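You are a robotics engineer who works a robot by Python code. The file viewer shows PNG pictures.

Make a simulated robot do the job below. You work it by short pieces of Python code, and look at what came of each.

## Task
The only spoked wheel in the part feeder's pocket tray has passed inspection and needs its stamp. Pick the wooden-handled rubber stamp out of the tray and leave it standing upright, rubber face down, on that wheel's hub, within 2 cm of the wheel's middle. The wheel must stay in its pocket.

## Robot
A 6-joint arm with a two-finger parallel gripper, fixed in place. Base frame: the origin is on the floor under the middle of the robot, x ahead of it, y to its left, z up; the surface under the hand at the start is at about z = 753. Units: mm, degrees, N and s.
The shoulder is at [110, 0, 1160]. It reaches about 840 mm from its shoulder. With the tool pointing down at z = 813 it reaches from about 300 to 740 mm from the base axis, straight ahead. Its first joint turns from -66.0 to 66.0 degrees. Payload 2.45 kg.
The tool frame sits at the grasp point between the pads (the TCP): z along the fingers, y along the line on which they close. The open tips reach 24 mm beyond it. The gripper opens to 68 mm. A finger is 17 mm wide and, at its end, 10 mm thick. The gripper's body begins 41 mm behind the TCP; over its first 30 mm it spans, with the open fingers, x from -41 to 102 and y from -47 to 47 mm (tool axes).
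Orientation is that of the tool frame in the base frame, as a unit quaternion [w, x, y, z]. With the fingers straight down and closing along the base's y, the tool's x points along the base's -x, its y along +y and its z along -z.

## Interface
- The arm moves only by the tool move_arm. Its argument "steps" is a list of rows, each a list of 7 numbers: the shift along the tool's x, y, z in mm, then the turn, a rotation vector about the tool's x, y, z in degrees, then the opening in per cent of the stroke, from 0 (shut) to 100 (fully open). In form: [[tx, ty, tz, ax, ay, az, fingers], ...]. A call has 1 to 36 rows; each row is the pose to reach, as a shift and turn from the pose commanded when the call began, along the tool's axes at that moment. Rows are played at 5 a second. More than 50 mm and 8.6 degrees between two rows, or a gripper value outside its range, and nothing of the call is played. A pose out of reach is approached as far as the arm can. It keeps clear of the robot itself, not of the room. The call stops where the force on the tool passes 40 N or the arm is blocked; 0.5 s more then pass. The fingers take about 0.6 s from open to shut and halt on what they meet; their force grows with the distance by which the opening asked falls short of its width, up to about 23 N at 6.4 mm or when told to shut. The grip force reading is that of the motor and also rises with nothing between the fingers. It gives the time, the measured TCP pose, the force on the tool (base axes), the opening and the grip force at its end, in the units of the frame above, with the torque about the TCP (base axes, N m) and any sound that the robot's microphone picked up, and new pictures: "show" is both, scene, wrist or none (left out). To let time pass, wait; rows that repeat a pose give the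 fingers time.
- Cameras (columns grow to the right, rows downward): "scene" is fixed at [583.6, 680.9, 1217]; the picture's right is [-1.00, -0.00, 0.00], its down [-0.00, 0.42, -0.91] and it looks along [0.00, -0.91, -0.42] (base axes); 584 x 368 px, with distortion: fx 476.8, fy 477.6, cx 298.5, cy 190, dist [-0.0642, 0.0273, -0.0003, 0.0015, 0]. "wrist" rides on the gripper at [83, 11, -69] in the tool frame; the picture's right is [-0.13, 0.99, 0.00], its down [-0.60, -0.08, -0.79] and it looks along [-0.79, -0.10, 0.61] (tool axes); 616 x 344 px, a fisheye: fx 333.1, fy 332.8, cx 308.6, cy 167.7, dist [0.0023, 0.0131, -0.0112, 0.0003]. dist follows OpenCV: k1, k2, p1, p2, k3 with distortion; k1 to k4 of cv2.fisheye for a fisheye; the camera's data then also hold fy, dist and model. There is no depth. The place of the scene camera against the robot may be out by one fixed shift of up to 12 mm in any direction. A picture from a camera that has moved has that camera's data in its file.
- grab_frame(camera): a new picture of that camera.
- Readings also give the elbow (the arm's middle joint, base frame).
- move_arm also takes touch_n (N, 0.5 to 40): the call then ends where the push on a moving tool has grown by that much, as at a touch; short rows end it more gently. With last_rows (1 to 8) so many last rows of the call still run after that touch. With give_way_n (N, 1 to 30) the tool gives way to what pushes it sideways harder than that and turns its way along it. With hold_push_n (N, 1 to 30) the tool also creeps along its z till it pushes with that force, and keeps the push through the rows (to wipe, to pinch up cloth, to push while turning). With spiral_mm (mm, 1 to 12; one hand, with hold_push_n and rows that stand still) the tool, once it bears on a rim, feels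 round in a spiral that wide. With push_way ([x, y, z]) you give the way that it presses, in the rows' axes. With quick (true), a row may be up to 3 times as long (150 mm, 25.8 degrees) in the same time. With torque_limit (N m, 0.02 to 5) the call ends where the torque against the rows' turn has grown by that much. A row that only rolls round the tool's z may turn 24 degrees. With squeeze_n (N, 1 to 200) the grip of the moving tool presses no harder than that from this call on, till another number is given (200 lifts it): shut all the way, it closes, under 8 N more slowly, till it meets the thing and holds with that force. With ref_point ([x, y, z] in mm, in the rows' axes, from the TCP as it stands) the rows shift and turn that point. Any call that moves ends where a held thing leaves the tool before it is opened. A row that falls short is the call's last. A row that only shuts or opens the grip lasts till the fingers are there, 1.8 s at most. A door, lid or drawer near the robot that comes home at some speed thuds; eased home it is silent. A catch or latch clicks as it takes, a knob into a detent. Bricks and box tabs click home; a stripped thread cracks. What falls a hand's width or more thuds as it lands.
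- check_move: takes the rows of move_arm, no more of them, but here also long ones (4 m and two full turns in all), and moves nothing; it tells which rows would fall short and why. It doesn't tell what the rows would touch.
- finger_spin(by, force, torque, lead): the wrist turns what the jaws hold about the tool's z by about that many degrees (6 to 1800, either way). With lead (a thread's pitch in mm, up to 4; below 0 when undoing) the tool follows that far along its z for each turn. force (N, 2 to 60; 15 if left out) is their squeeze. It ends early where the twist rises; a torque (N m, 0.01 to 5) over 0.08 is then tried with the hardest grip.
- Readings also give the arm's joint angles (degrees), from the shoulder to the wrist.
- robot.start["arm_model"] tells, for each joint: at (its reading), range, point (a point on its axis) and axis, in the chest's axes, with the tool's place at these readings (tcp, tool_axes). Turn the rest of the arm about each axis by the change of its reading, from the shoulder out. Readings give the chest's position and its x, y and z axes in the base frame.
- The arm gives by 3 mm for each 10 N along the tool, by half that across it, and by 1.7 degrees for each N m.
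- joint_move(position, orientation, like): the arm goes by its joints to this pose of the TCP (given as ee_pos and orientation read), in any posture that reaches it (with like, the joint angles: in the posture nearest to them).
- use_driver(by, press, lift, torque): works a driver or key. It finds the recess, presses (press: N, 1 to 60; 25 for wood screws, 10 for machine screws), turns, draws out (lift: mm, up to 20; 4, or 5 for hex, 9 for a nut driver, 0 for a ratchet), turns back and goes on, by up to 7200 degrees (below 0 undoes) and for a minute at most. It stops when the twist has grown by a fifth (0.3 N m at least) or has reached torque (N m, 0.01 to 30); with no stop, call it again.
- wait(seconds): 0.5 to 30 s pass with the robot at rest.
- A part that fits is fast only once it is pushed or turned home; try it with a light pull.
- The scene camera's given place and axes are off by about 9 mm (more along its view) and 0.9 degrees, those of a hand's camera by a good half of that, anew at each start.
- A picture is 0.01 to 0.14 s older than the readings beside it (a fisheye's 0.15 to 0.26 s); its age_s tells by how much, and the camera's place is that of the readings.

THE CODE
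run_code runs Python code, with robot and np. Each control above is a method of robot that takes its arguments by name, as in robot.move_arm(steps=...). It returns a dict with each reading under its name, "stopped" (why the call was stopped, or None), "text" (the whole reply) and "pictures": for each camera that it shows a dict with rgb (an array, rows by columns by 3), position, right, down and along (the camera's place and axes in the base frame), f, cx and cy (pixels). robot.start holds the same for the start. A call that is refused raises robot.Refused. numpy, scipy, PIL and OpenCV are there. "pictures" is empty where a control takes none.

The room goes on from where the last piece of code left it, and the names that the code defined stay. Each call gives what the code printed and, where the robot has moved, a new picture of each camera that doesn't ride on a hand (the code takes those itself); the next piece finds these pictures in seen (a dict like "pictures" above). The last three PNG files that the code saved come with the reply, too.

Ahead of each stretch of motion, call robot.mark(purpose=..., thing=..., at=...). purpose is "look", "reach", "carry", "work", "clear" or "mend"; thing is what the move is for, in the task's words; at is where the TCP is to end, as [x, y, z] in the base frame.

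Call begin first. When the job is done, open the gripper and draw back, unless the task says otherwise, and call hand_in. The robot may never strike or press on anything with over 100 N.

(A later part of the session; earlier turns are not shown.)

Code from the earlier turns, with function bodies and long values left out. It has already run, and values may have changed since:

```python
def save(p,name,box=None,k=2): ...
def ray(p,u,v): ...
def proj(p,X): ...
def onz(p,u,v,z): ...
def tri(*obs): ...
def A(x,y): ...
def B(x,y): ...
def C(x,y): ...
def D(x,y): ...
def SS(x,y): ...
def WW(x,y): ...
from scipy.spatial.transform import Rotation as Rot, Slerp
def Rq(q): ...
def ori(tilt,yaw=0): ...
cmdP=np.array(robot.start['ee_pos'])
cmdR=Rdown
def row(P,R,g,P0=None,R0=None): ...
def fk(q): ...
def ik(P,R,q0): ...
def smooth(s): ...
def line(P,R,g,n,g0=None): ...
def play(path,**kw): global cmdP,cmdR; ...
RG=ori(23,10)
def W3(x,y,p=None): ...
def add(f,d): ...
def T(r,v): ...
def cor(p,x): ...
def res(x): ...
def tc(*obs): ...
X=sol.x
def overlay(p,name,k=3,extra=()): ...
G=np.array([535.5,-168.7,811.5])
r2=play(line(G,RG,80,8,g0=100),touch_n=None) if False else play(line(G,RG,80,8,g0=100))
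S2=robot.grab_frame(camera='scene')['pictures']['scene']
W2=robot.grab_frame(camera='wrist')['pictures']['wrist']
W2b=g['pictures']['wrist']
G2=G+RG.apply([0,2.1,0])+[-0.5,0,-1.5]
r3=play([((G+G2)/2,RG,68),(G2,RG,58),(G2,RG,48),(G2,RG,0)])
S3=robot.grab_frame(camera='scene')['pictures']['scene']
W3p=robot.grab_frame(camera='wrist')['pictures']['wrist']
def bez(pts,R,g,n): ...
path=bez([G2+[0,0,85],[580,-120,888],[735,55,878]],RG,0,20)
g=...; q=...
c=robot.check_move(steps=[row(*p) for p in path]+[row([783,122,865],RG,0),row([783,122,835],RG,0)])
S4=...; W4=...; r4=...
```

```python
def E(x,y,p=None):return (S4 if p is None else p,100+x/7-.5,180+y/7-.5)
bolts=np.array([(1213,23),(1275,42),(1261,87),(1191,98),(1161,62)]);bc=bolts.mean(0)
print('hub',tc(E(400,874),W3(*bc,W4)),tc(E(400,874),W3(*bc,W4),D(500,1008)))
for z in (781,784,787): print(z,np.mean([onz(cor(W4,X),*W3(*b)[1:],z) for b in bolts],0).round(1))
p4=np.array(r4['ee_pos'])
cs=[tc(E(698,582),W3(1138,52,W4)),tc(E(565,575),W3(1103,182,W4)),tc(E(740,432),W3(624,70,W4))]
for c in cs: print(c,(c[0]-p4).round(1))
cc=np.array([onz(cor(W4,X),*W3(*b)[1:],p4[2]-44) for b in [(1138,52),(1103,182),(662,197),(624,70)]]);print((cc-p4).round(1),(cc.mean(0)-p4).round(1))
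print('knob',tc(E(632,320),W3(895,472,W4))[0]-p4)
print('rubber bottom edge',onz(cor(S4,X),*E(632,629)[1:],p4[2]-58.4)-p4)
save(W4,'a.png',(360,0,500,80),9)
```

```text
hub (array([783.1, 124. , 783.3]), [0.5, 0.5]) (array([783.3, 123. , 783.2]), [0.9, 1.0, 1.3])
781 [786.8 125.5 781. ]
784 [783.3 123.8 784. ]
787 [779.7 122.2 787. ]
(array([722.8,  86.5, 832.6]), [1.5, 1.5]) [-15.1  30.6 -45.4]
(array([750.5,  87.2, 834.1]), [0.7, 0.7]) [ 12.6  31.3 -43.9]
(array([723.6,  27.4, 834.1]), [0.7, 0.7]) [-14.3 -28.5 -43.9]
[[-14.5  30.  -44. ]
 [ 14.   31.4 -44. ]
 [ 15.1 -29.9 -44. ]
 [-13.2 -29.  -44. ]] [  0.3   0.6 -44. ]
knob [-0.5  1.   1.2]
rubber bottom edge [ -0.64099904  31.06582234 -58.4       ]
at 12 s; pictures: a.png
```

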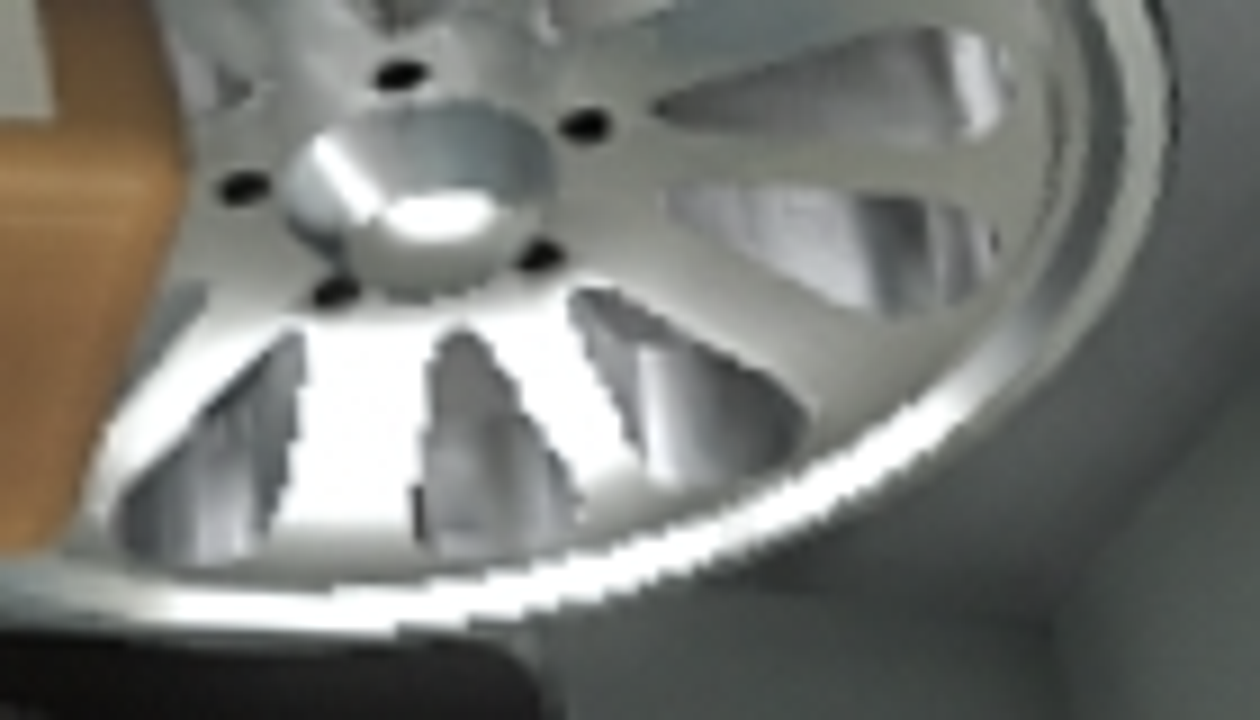

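```python
robot.mark(purpose='carry',thing="rubber stamp to the spoked wheel's hub",at=[783,123,845])
r5=play(bez([[775,113,877],[781.5,122.3,856]],RG,0,10))
S5=robot.grab_frame(camera='scene')['pictures']['scene'];W5=robot.grab_frame(camera='wrist')['pictures']['wrist']
p5=np.array(r5['ee_pos'])
blk=np.array([[sx*14.2+.0,sy*30.3+.7,z] for sx in(-1,1) for sy in(-1,1) for z in(-44,-58.4)])
save(S5,'s1.png',(100,180,260,335),k=7);overlay(W5,'w2.png',extra=[p5+blk])
print(proj(cor(S5,X),p5+blk)*7+3.5-np.array([700,1260]))
```

```text
time_s: 14.1
ee_pos: [782.4, 122.7, 855.4]
orientation: [0.198, -0.084, 0.976, 0.016]
force: [-0.4, 0.0, -0.8]
moment: [0.01, -0.01, 0.01]
opening: 30.0
gripper_force: 22.7
joint angles: [-10.4, 79.1, 0.0, 45.7, -0.5, 32.3, 0.9]
elbow: [419.8, 57.3, 1193.7]
joints allow a turn about the tool's z of: [170.0, -170.0]
chest position: [109.3, -0.2, 1160.5]
chest axes: [[1.0, 0.0, 0.0], [0.0, 1.0, 0.0], [0.0, 0.0, 1.0]]
[[487.76774696 676.96725658]
 [496.03240565 732.31766479]
 [413.27639602 852.48432492]
 [422.99992177 910.60159595]
 [357.5793152  676.63227631]
 [366.92838188 731.90449119]
 [272.7138333  851.74116877]
 [283.70795204 909.77562577]]
at 14 s; pictures: scene, s1.png, w2.png
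```

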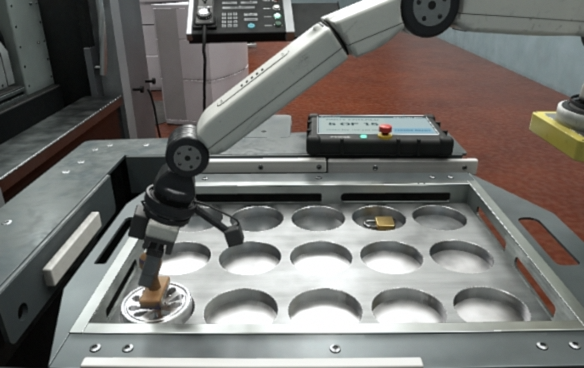

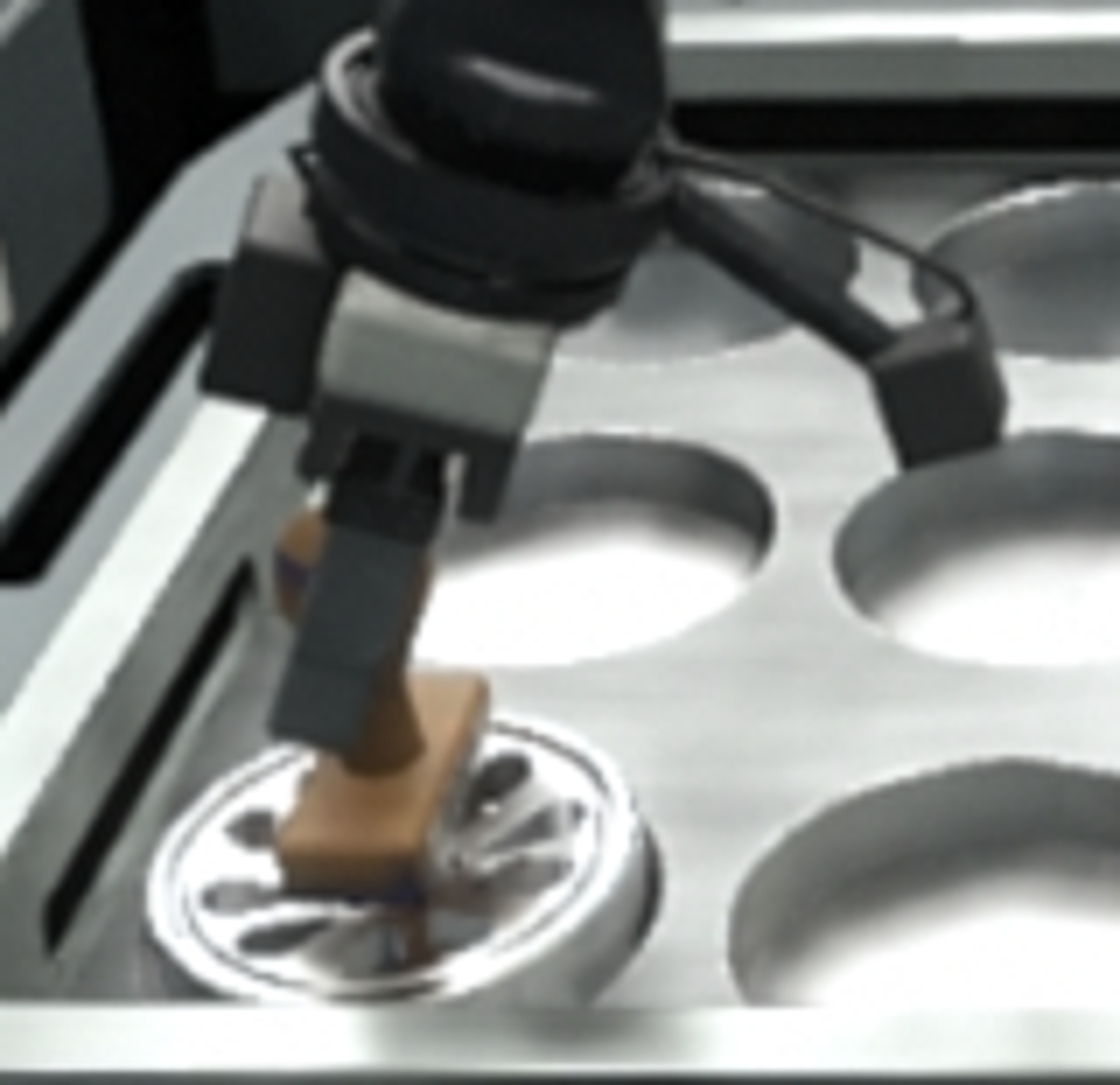

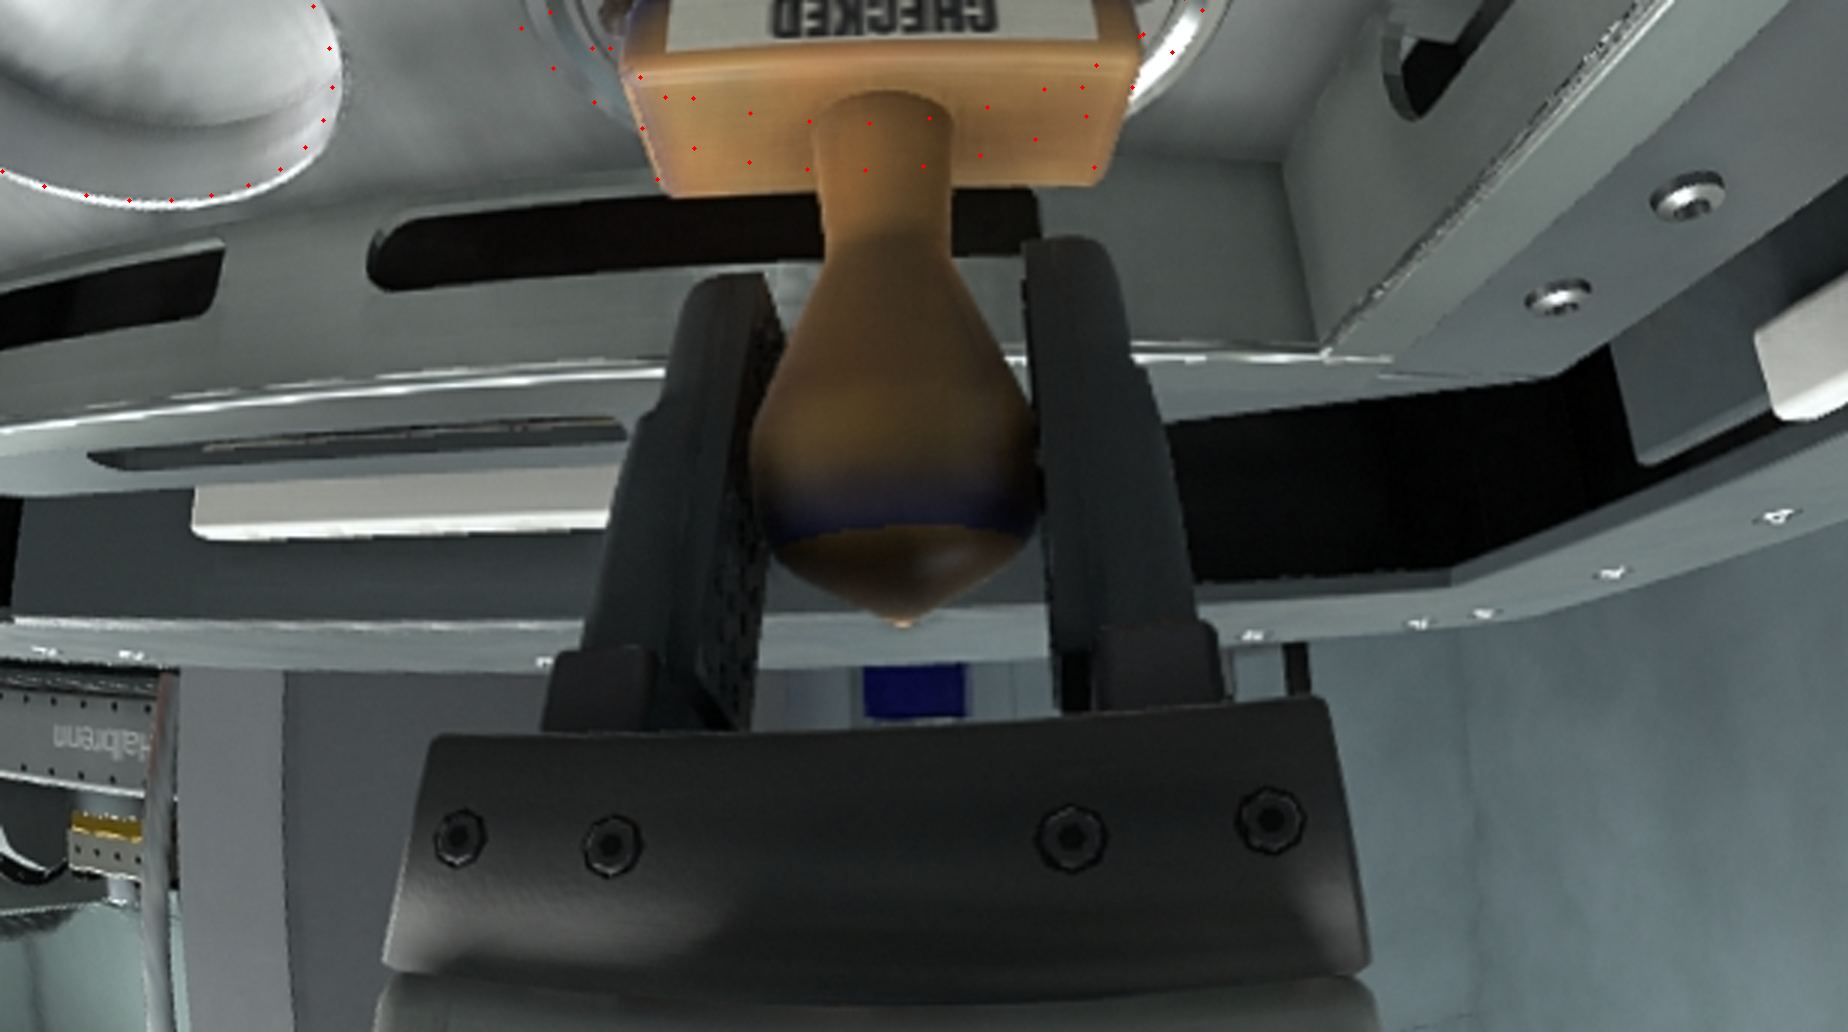

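```python
robot.mark(purpose='carry',thing="rubber stamp onto the spoked wheel's hub",at=[783,123,845])
path=[(np.array([782.0,122.7,853.]),RG,0),(np.array([782.5,123.0,850.]),RG,0)]+[(np.array([782.5,123.0,z]),RG,0) for z in np.arange(848,837.9,-1.0)]
r6=play(path,touch_n=2.0)
S6=robot.grab_frame(camera='scene')['pictures']['scene'];W6=robot.grab_frame(camera='wrist')['pictures']['wrist']
p6=np.array(r6['ee_pos'])
save(S6,'s1.png',(100,180,260,335),k=7);overlay(W6,'w2.png',extra=[p6+blk])
print(proj(cor(S6,X),p6+blk)*7+3.5-np.array([700,1260]))
```

```text
time_s: 15.7
ee_pos: [783.5, 122.9, 849.8]
orientation: [0.198, -0.085, 0.976, 0.017]
force: [-0.6, -0.3, -0.6]
moment: [0.0, -0.03, -0.02]
opening: 30.0
gripper_force: 23.3
joint angles: [-10.5, 80.6, 0.0, 44.0, -0.5, 32.5, 1.0]
elbow: [420.8, 54.6, 1185.4]
joints allow a turn about the tool's z of: [170.0, -170.0]
chest position: [109.3, -0.2, 1160.5]
chest axes: [[1.0, 0.0, 0.0], [0.0, 1.0, 0.0], [0.0, 0.0, 1.0]]
stopped in row 6: the force on the tool changed by as much as was asked; the commanded pose now lies on the row's line, as far along as the tool got
[[485.73032126 699.13566503]
 [493.99839402 754.11401092]
 [411.37211889 875.82147342]
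 [421.09337049 933.51022889]
 [355.95709746 698.76465051]
 [365.30396044 753.66647908]
 [271.29740801 875.038387  ]
 [282.28183177 932.64661655]]
at 16 s; pictures: scene, s1.png, w2.png
```

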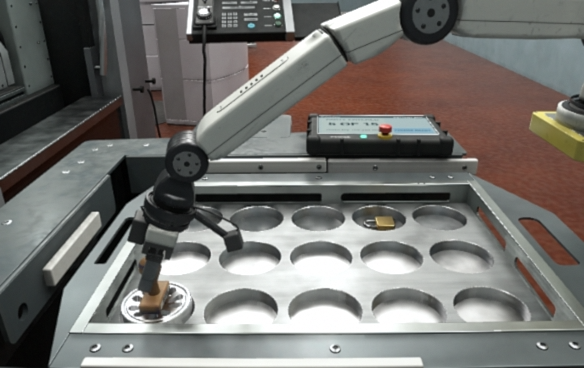

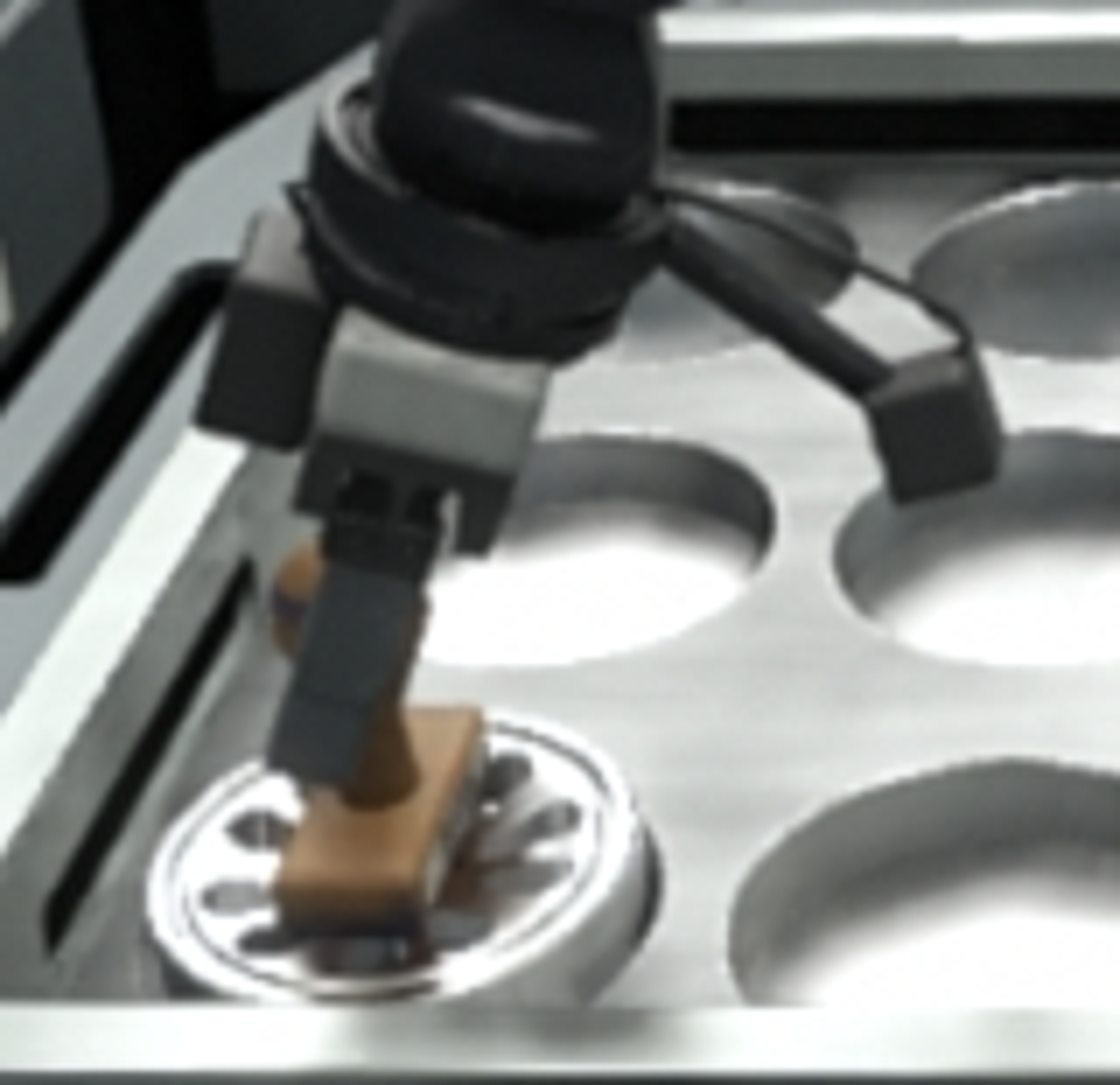

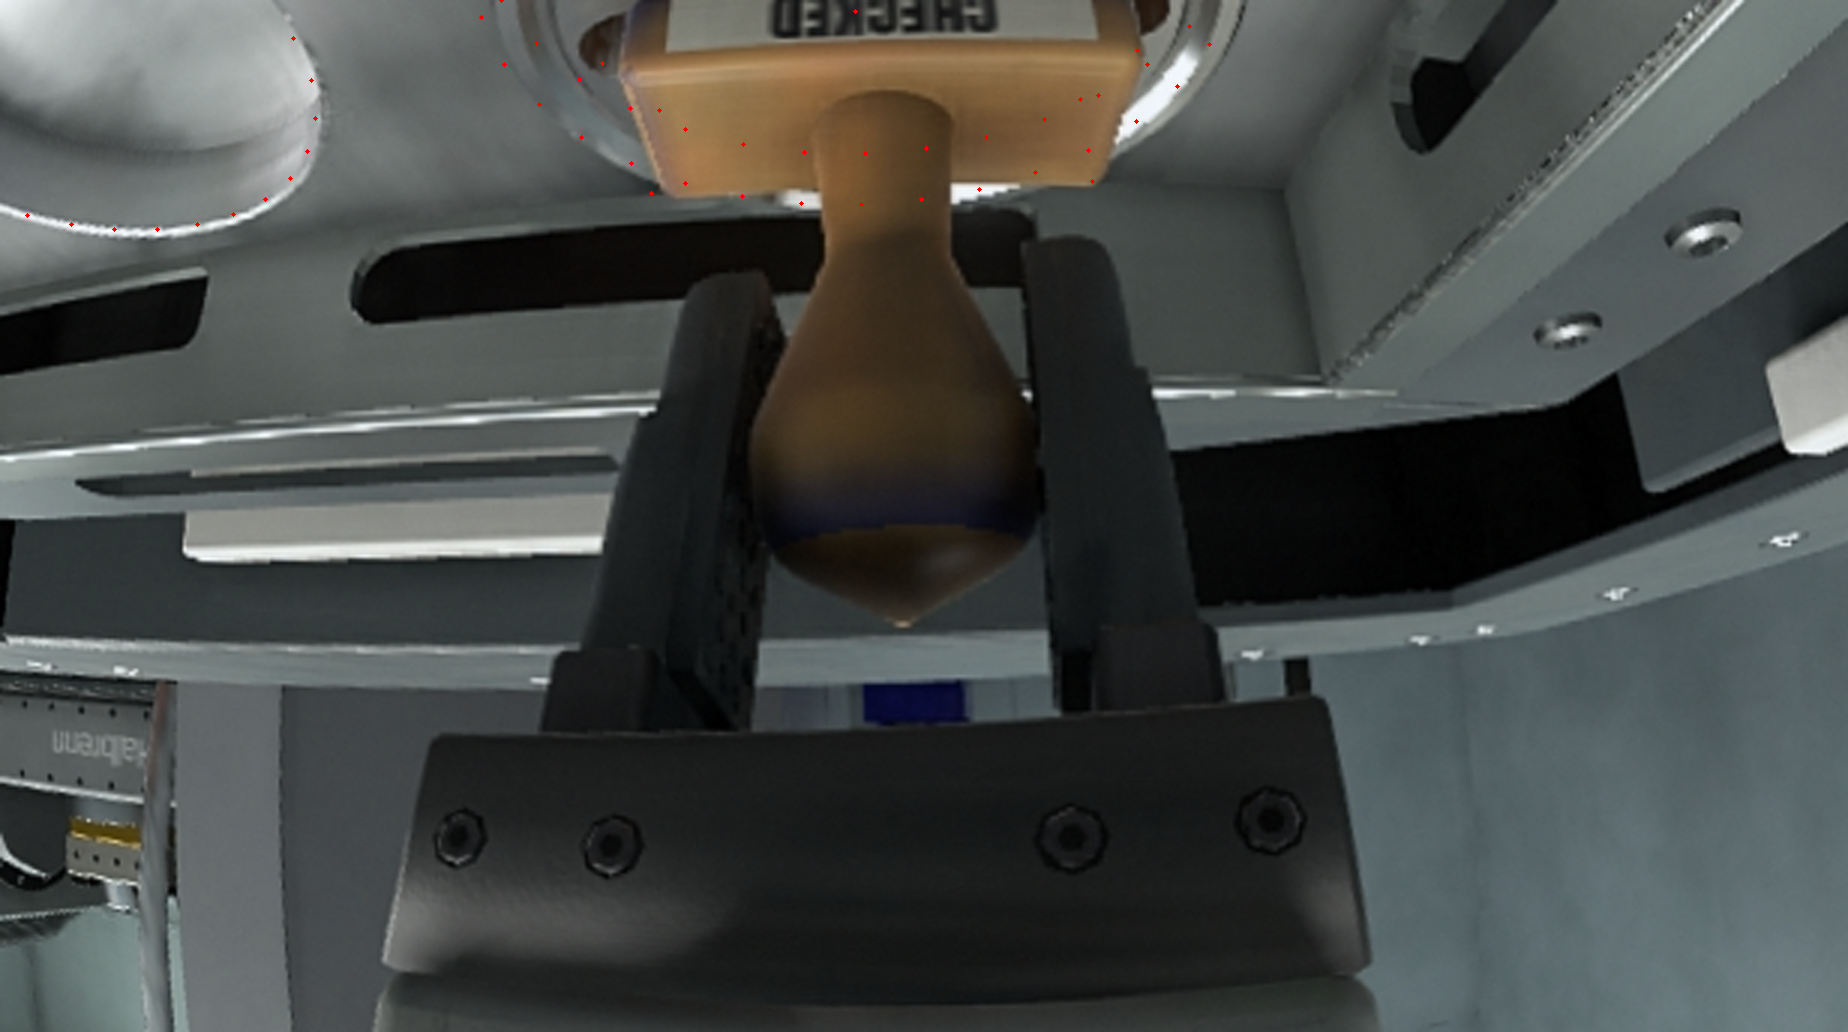

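```python
for S,W,pts in ((S5,W5,[(420,852),(275,845),(488,676)]),(S6,W6,[(416,886),(273,880),(484,709)])):
    print([tc(E(*a,S),W3(*b,W))[0] for a,b in zip(pts,[(1138,52),(1103,182),(624,70)])])
r7=robot.wait(seconds=0.5);print(r7['text'])
```

```text
[array([767.6, 153.6, 812.7]), array([795.7, 154.5, 814. ]), array([767.7,  95.5, 814.2])]
[array([769.1, 154.5, 804.7]), array([797. , 155.4, 806. ]), array([769.4,  96.1, 806. ])]
time_s: 16.2
ee_pos: [783.5, 122.9, 849.8]
orientation: [0.198, -0.085, 0.976, 0.017]
force: [0.3, 0.2, -0.3]
mean force: [0.2, -0.08, 0.1]
moment: [0.04, -0.02, 0.01]
opening: 30.0
gripper_force: 23.4
joint angles: [-10.5, 80.6, 0.0, 44.0, -0.5, 32.5, 1.0]
elbow: [420.8, 54.6, 1185.4]
chest position: [109.3, -0.2, 1160.5]
chest axes: [[1.0, 0.0, 0.0], [0.0, 1.0, 0.0], [0.0, 0.0, 1.0]]
at 16 s; pictures: scene
```

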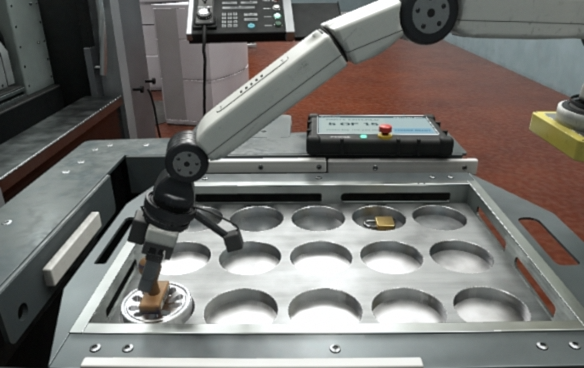

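```python
robot.mark(purpose='clear',thing='rubber stamp',at=[725,113,945])
r8=play([(cmdP,cmdR,g) for g in (50,62,90)])
S8=robot.grab_frame(camera='scene')['pictures']['scene'];W8=robot.grab_frame(camera='wrist')['pictures']['wrist']
save(S8,'s1.png',(100,180,260,335),k=7);save(W8,'w2.png',k=3)
```

```text
time_s: 17.6
ee_pos: [783.5, 122.8, 849.7]
orientation: [0.198, -0.085, 0.976, 0.017]
force: [-0.5, -0.1, 0.0]
mean force: [-0.29, 0.0, 0.02]
moment: [0.01, 0.01, 0.02]
opening: 60.9
gripper_force: 0.1
joint angles: [-10.5, 80.6, 0.0, 44.0, -0.5, 32.5, 1.0]
elbow: [420.8, 54.6, 1185.4]
joints allow a turn about the tool's z of: [170.0, -170.0]
chest position: [109.3, -0.2, 1160.5]
chest axes: [[1.0, 0.0, 0.0], [0.0, 1.0, 0.0], [0.0, 0.0, 1.0]]
at 18 s; pictures: scene, s1.png, w2.png
```

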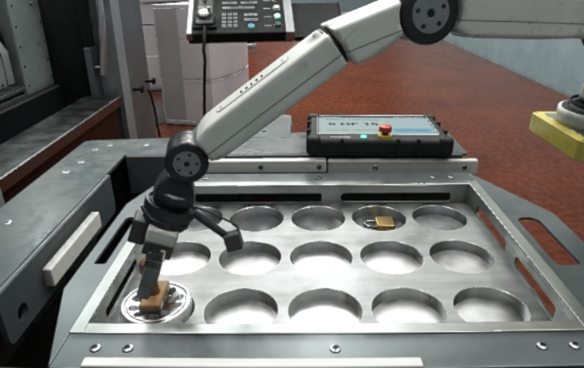

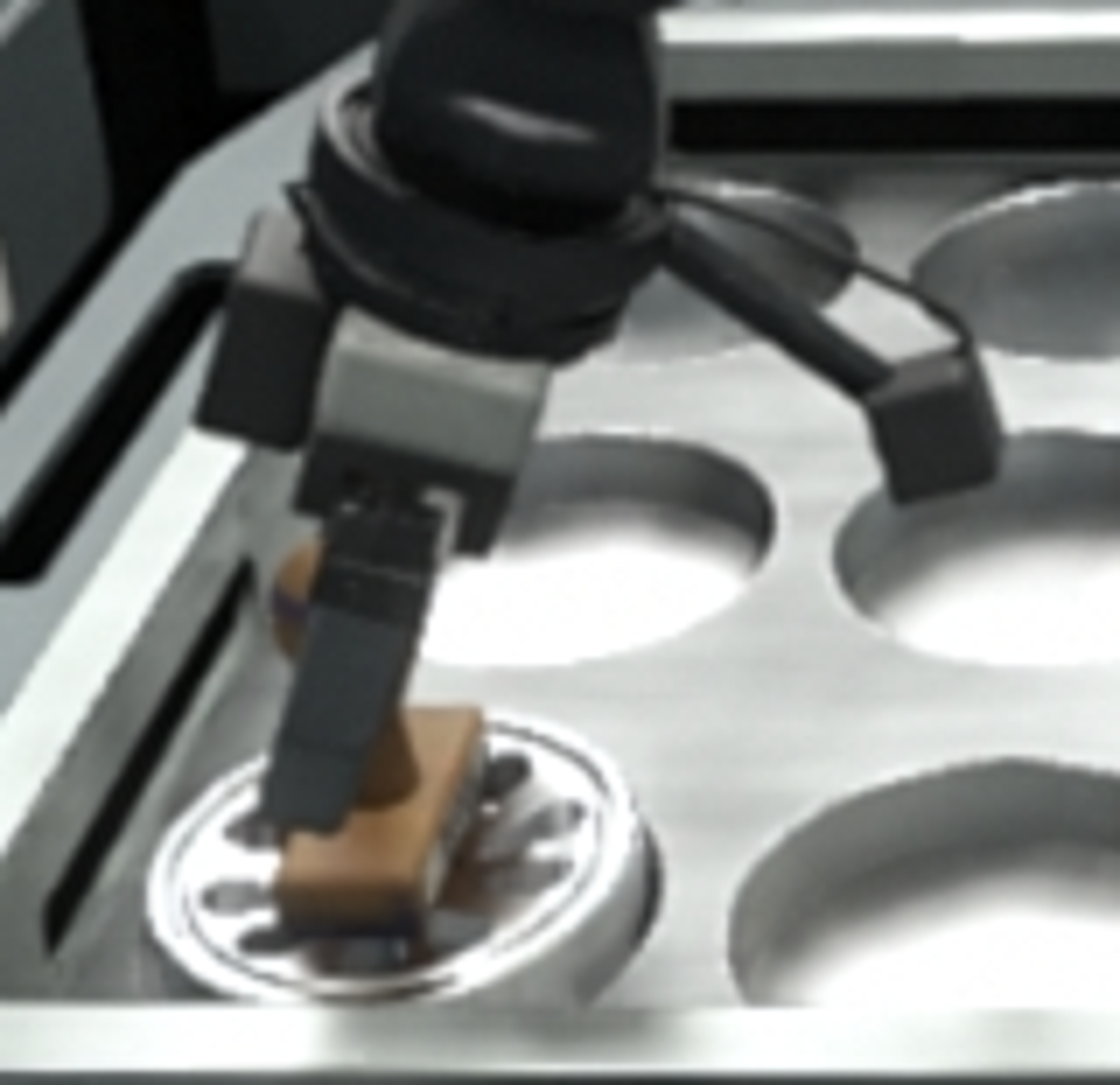

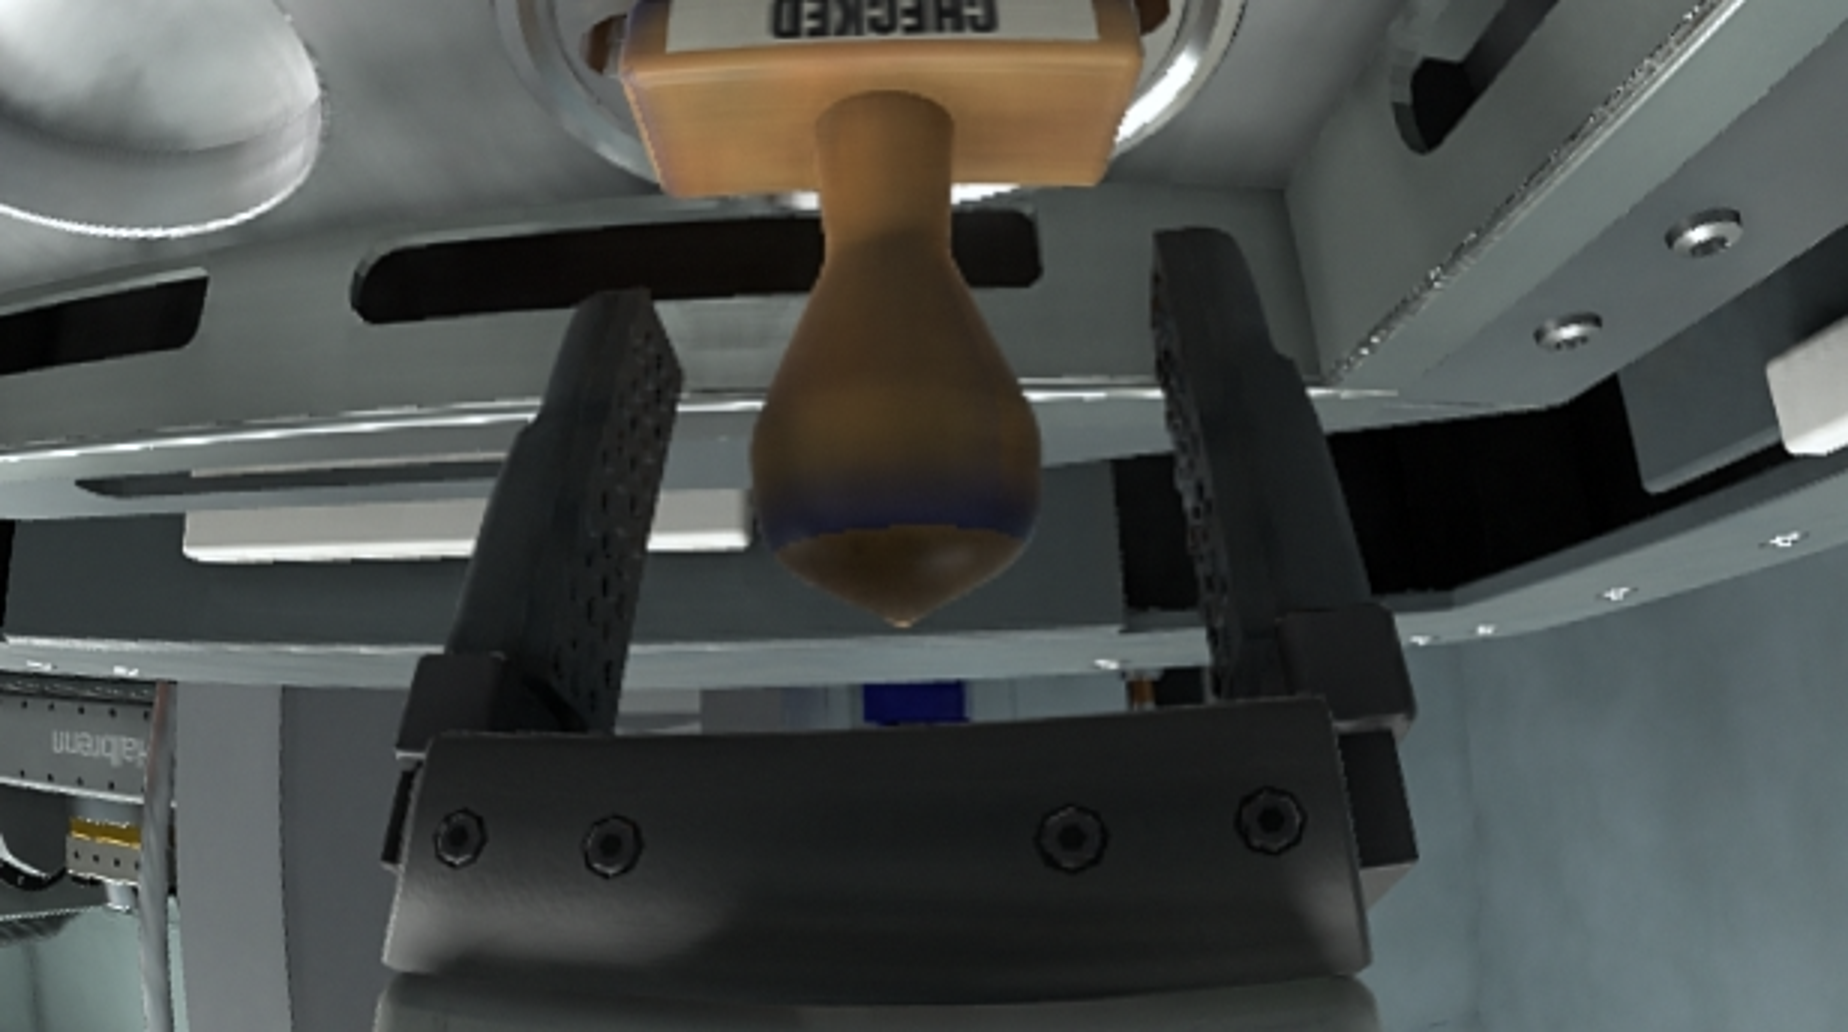

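```python
end=[700,108,940]
path=bez([cmdP-RG.apply([0,0,70]),end],cmdR,100,10)
c=robot.check_move(steps=[row(*p) for p in path]);print(c['text'])
if 'every row' in c['text']:
    robot.mark(purpose='clear',thing='rubber stamp',at=end)
    r9=play(path)
    S9=robot.grab_frame(camera='scene')['pictures']['scene'];W9=robot.grab_frame(camera='wrist')['pictures']['wrist']
    save(S9,'s1.png',(100,180,260,335),k=7);save(W9,'w2.png',k=2)
    print('stamp face near edge',onz(cor(S9,X),*E(352,936)[1:],790))
```

```text
every row is in reach
time_s: 20.0
ee_pos: [699.6, 108.7, 939.0]
orientation: [0.199, -0.084, 0.976, 0.017]
force: [-0.2, 0.3, 0.3]
moment: [-0.04, 0.0, 0.01]
opening: 67.7
gripper_force: 0.0
joint angles: [-10.5, 53.1, 0.0, 82.5, -0.8, 21.4, 1.3]
elbow: [376.6, 49.0, 1327.3]
joints allow a turn about the tool's z of: [170.0, -170.0]
chest position: [109.3, -0.2, 1160.5]
chest axes: [[1.0, 0.0, 0.0], [0.0, 1.0, 0.0], [0.0, 0.0, 1.0]]
stamp face near edge [783.82326919 153.08884403 790.        ]
at 20 s; pictures: scene, s1.png, w2.png
```

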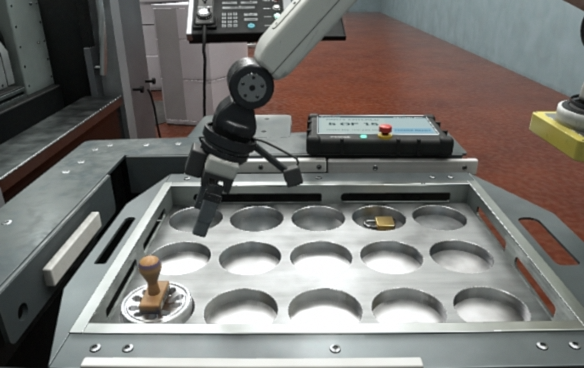

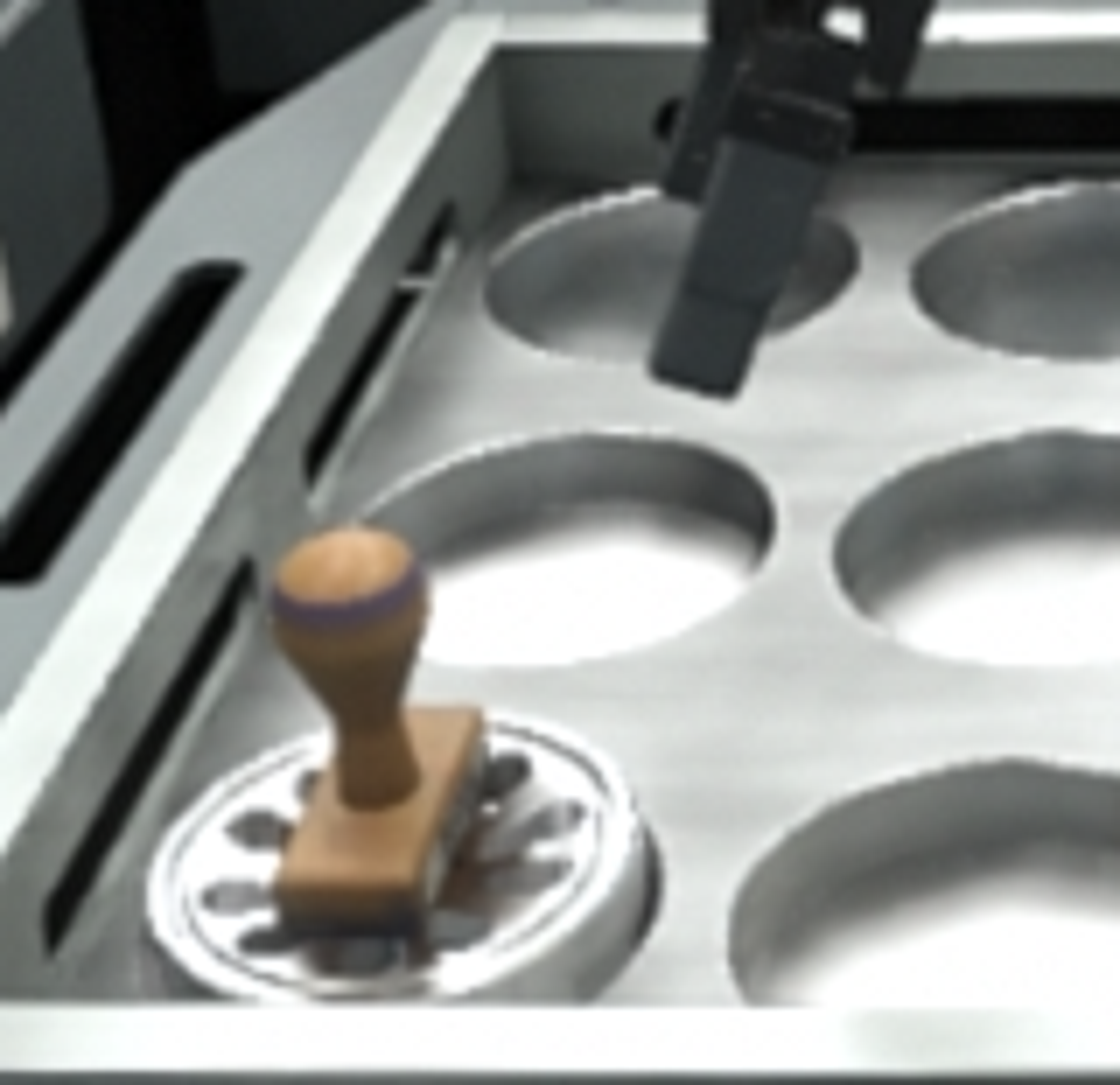

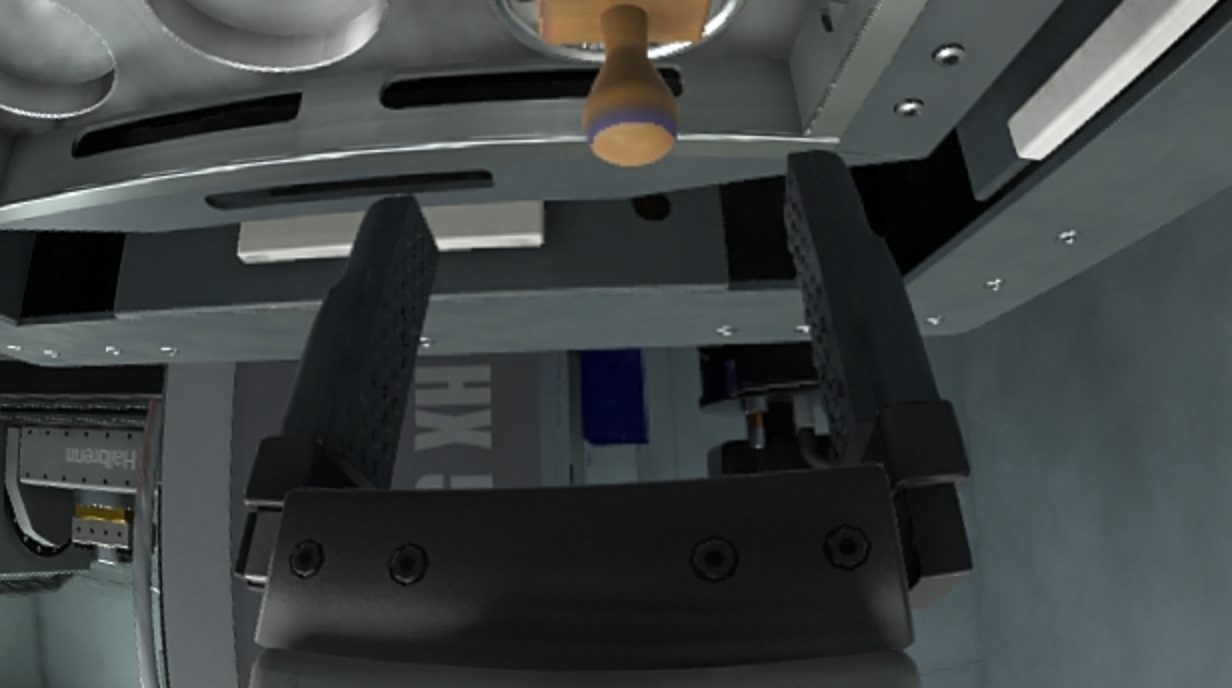

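Request:
hand_in()

```text
Handed in.
```

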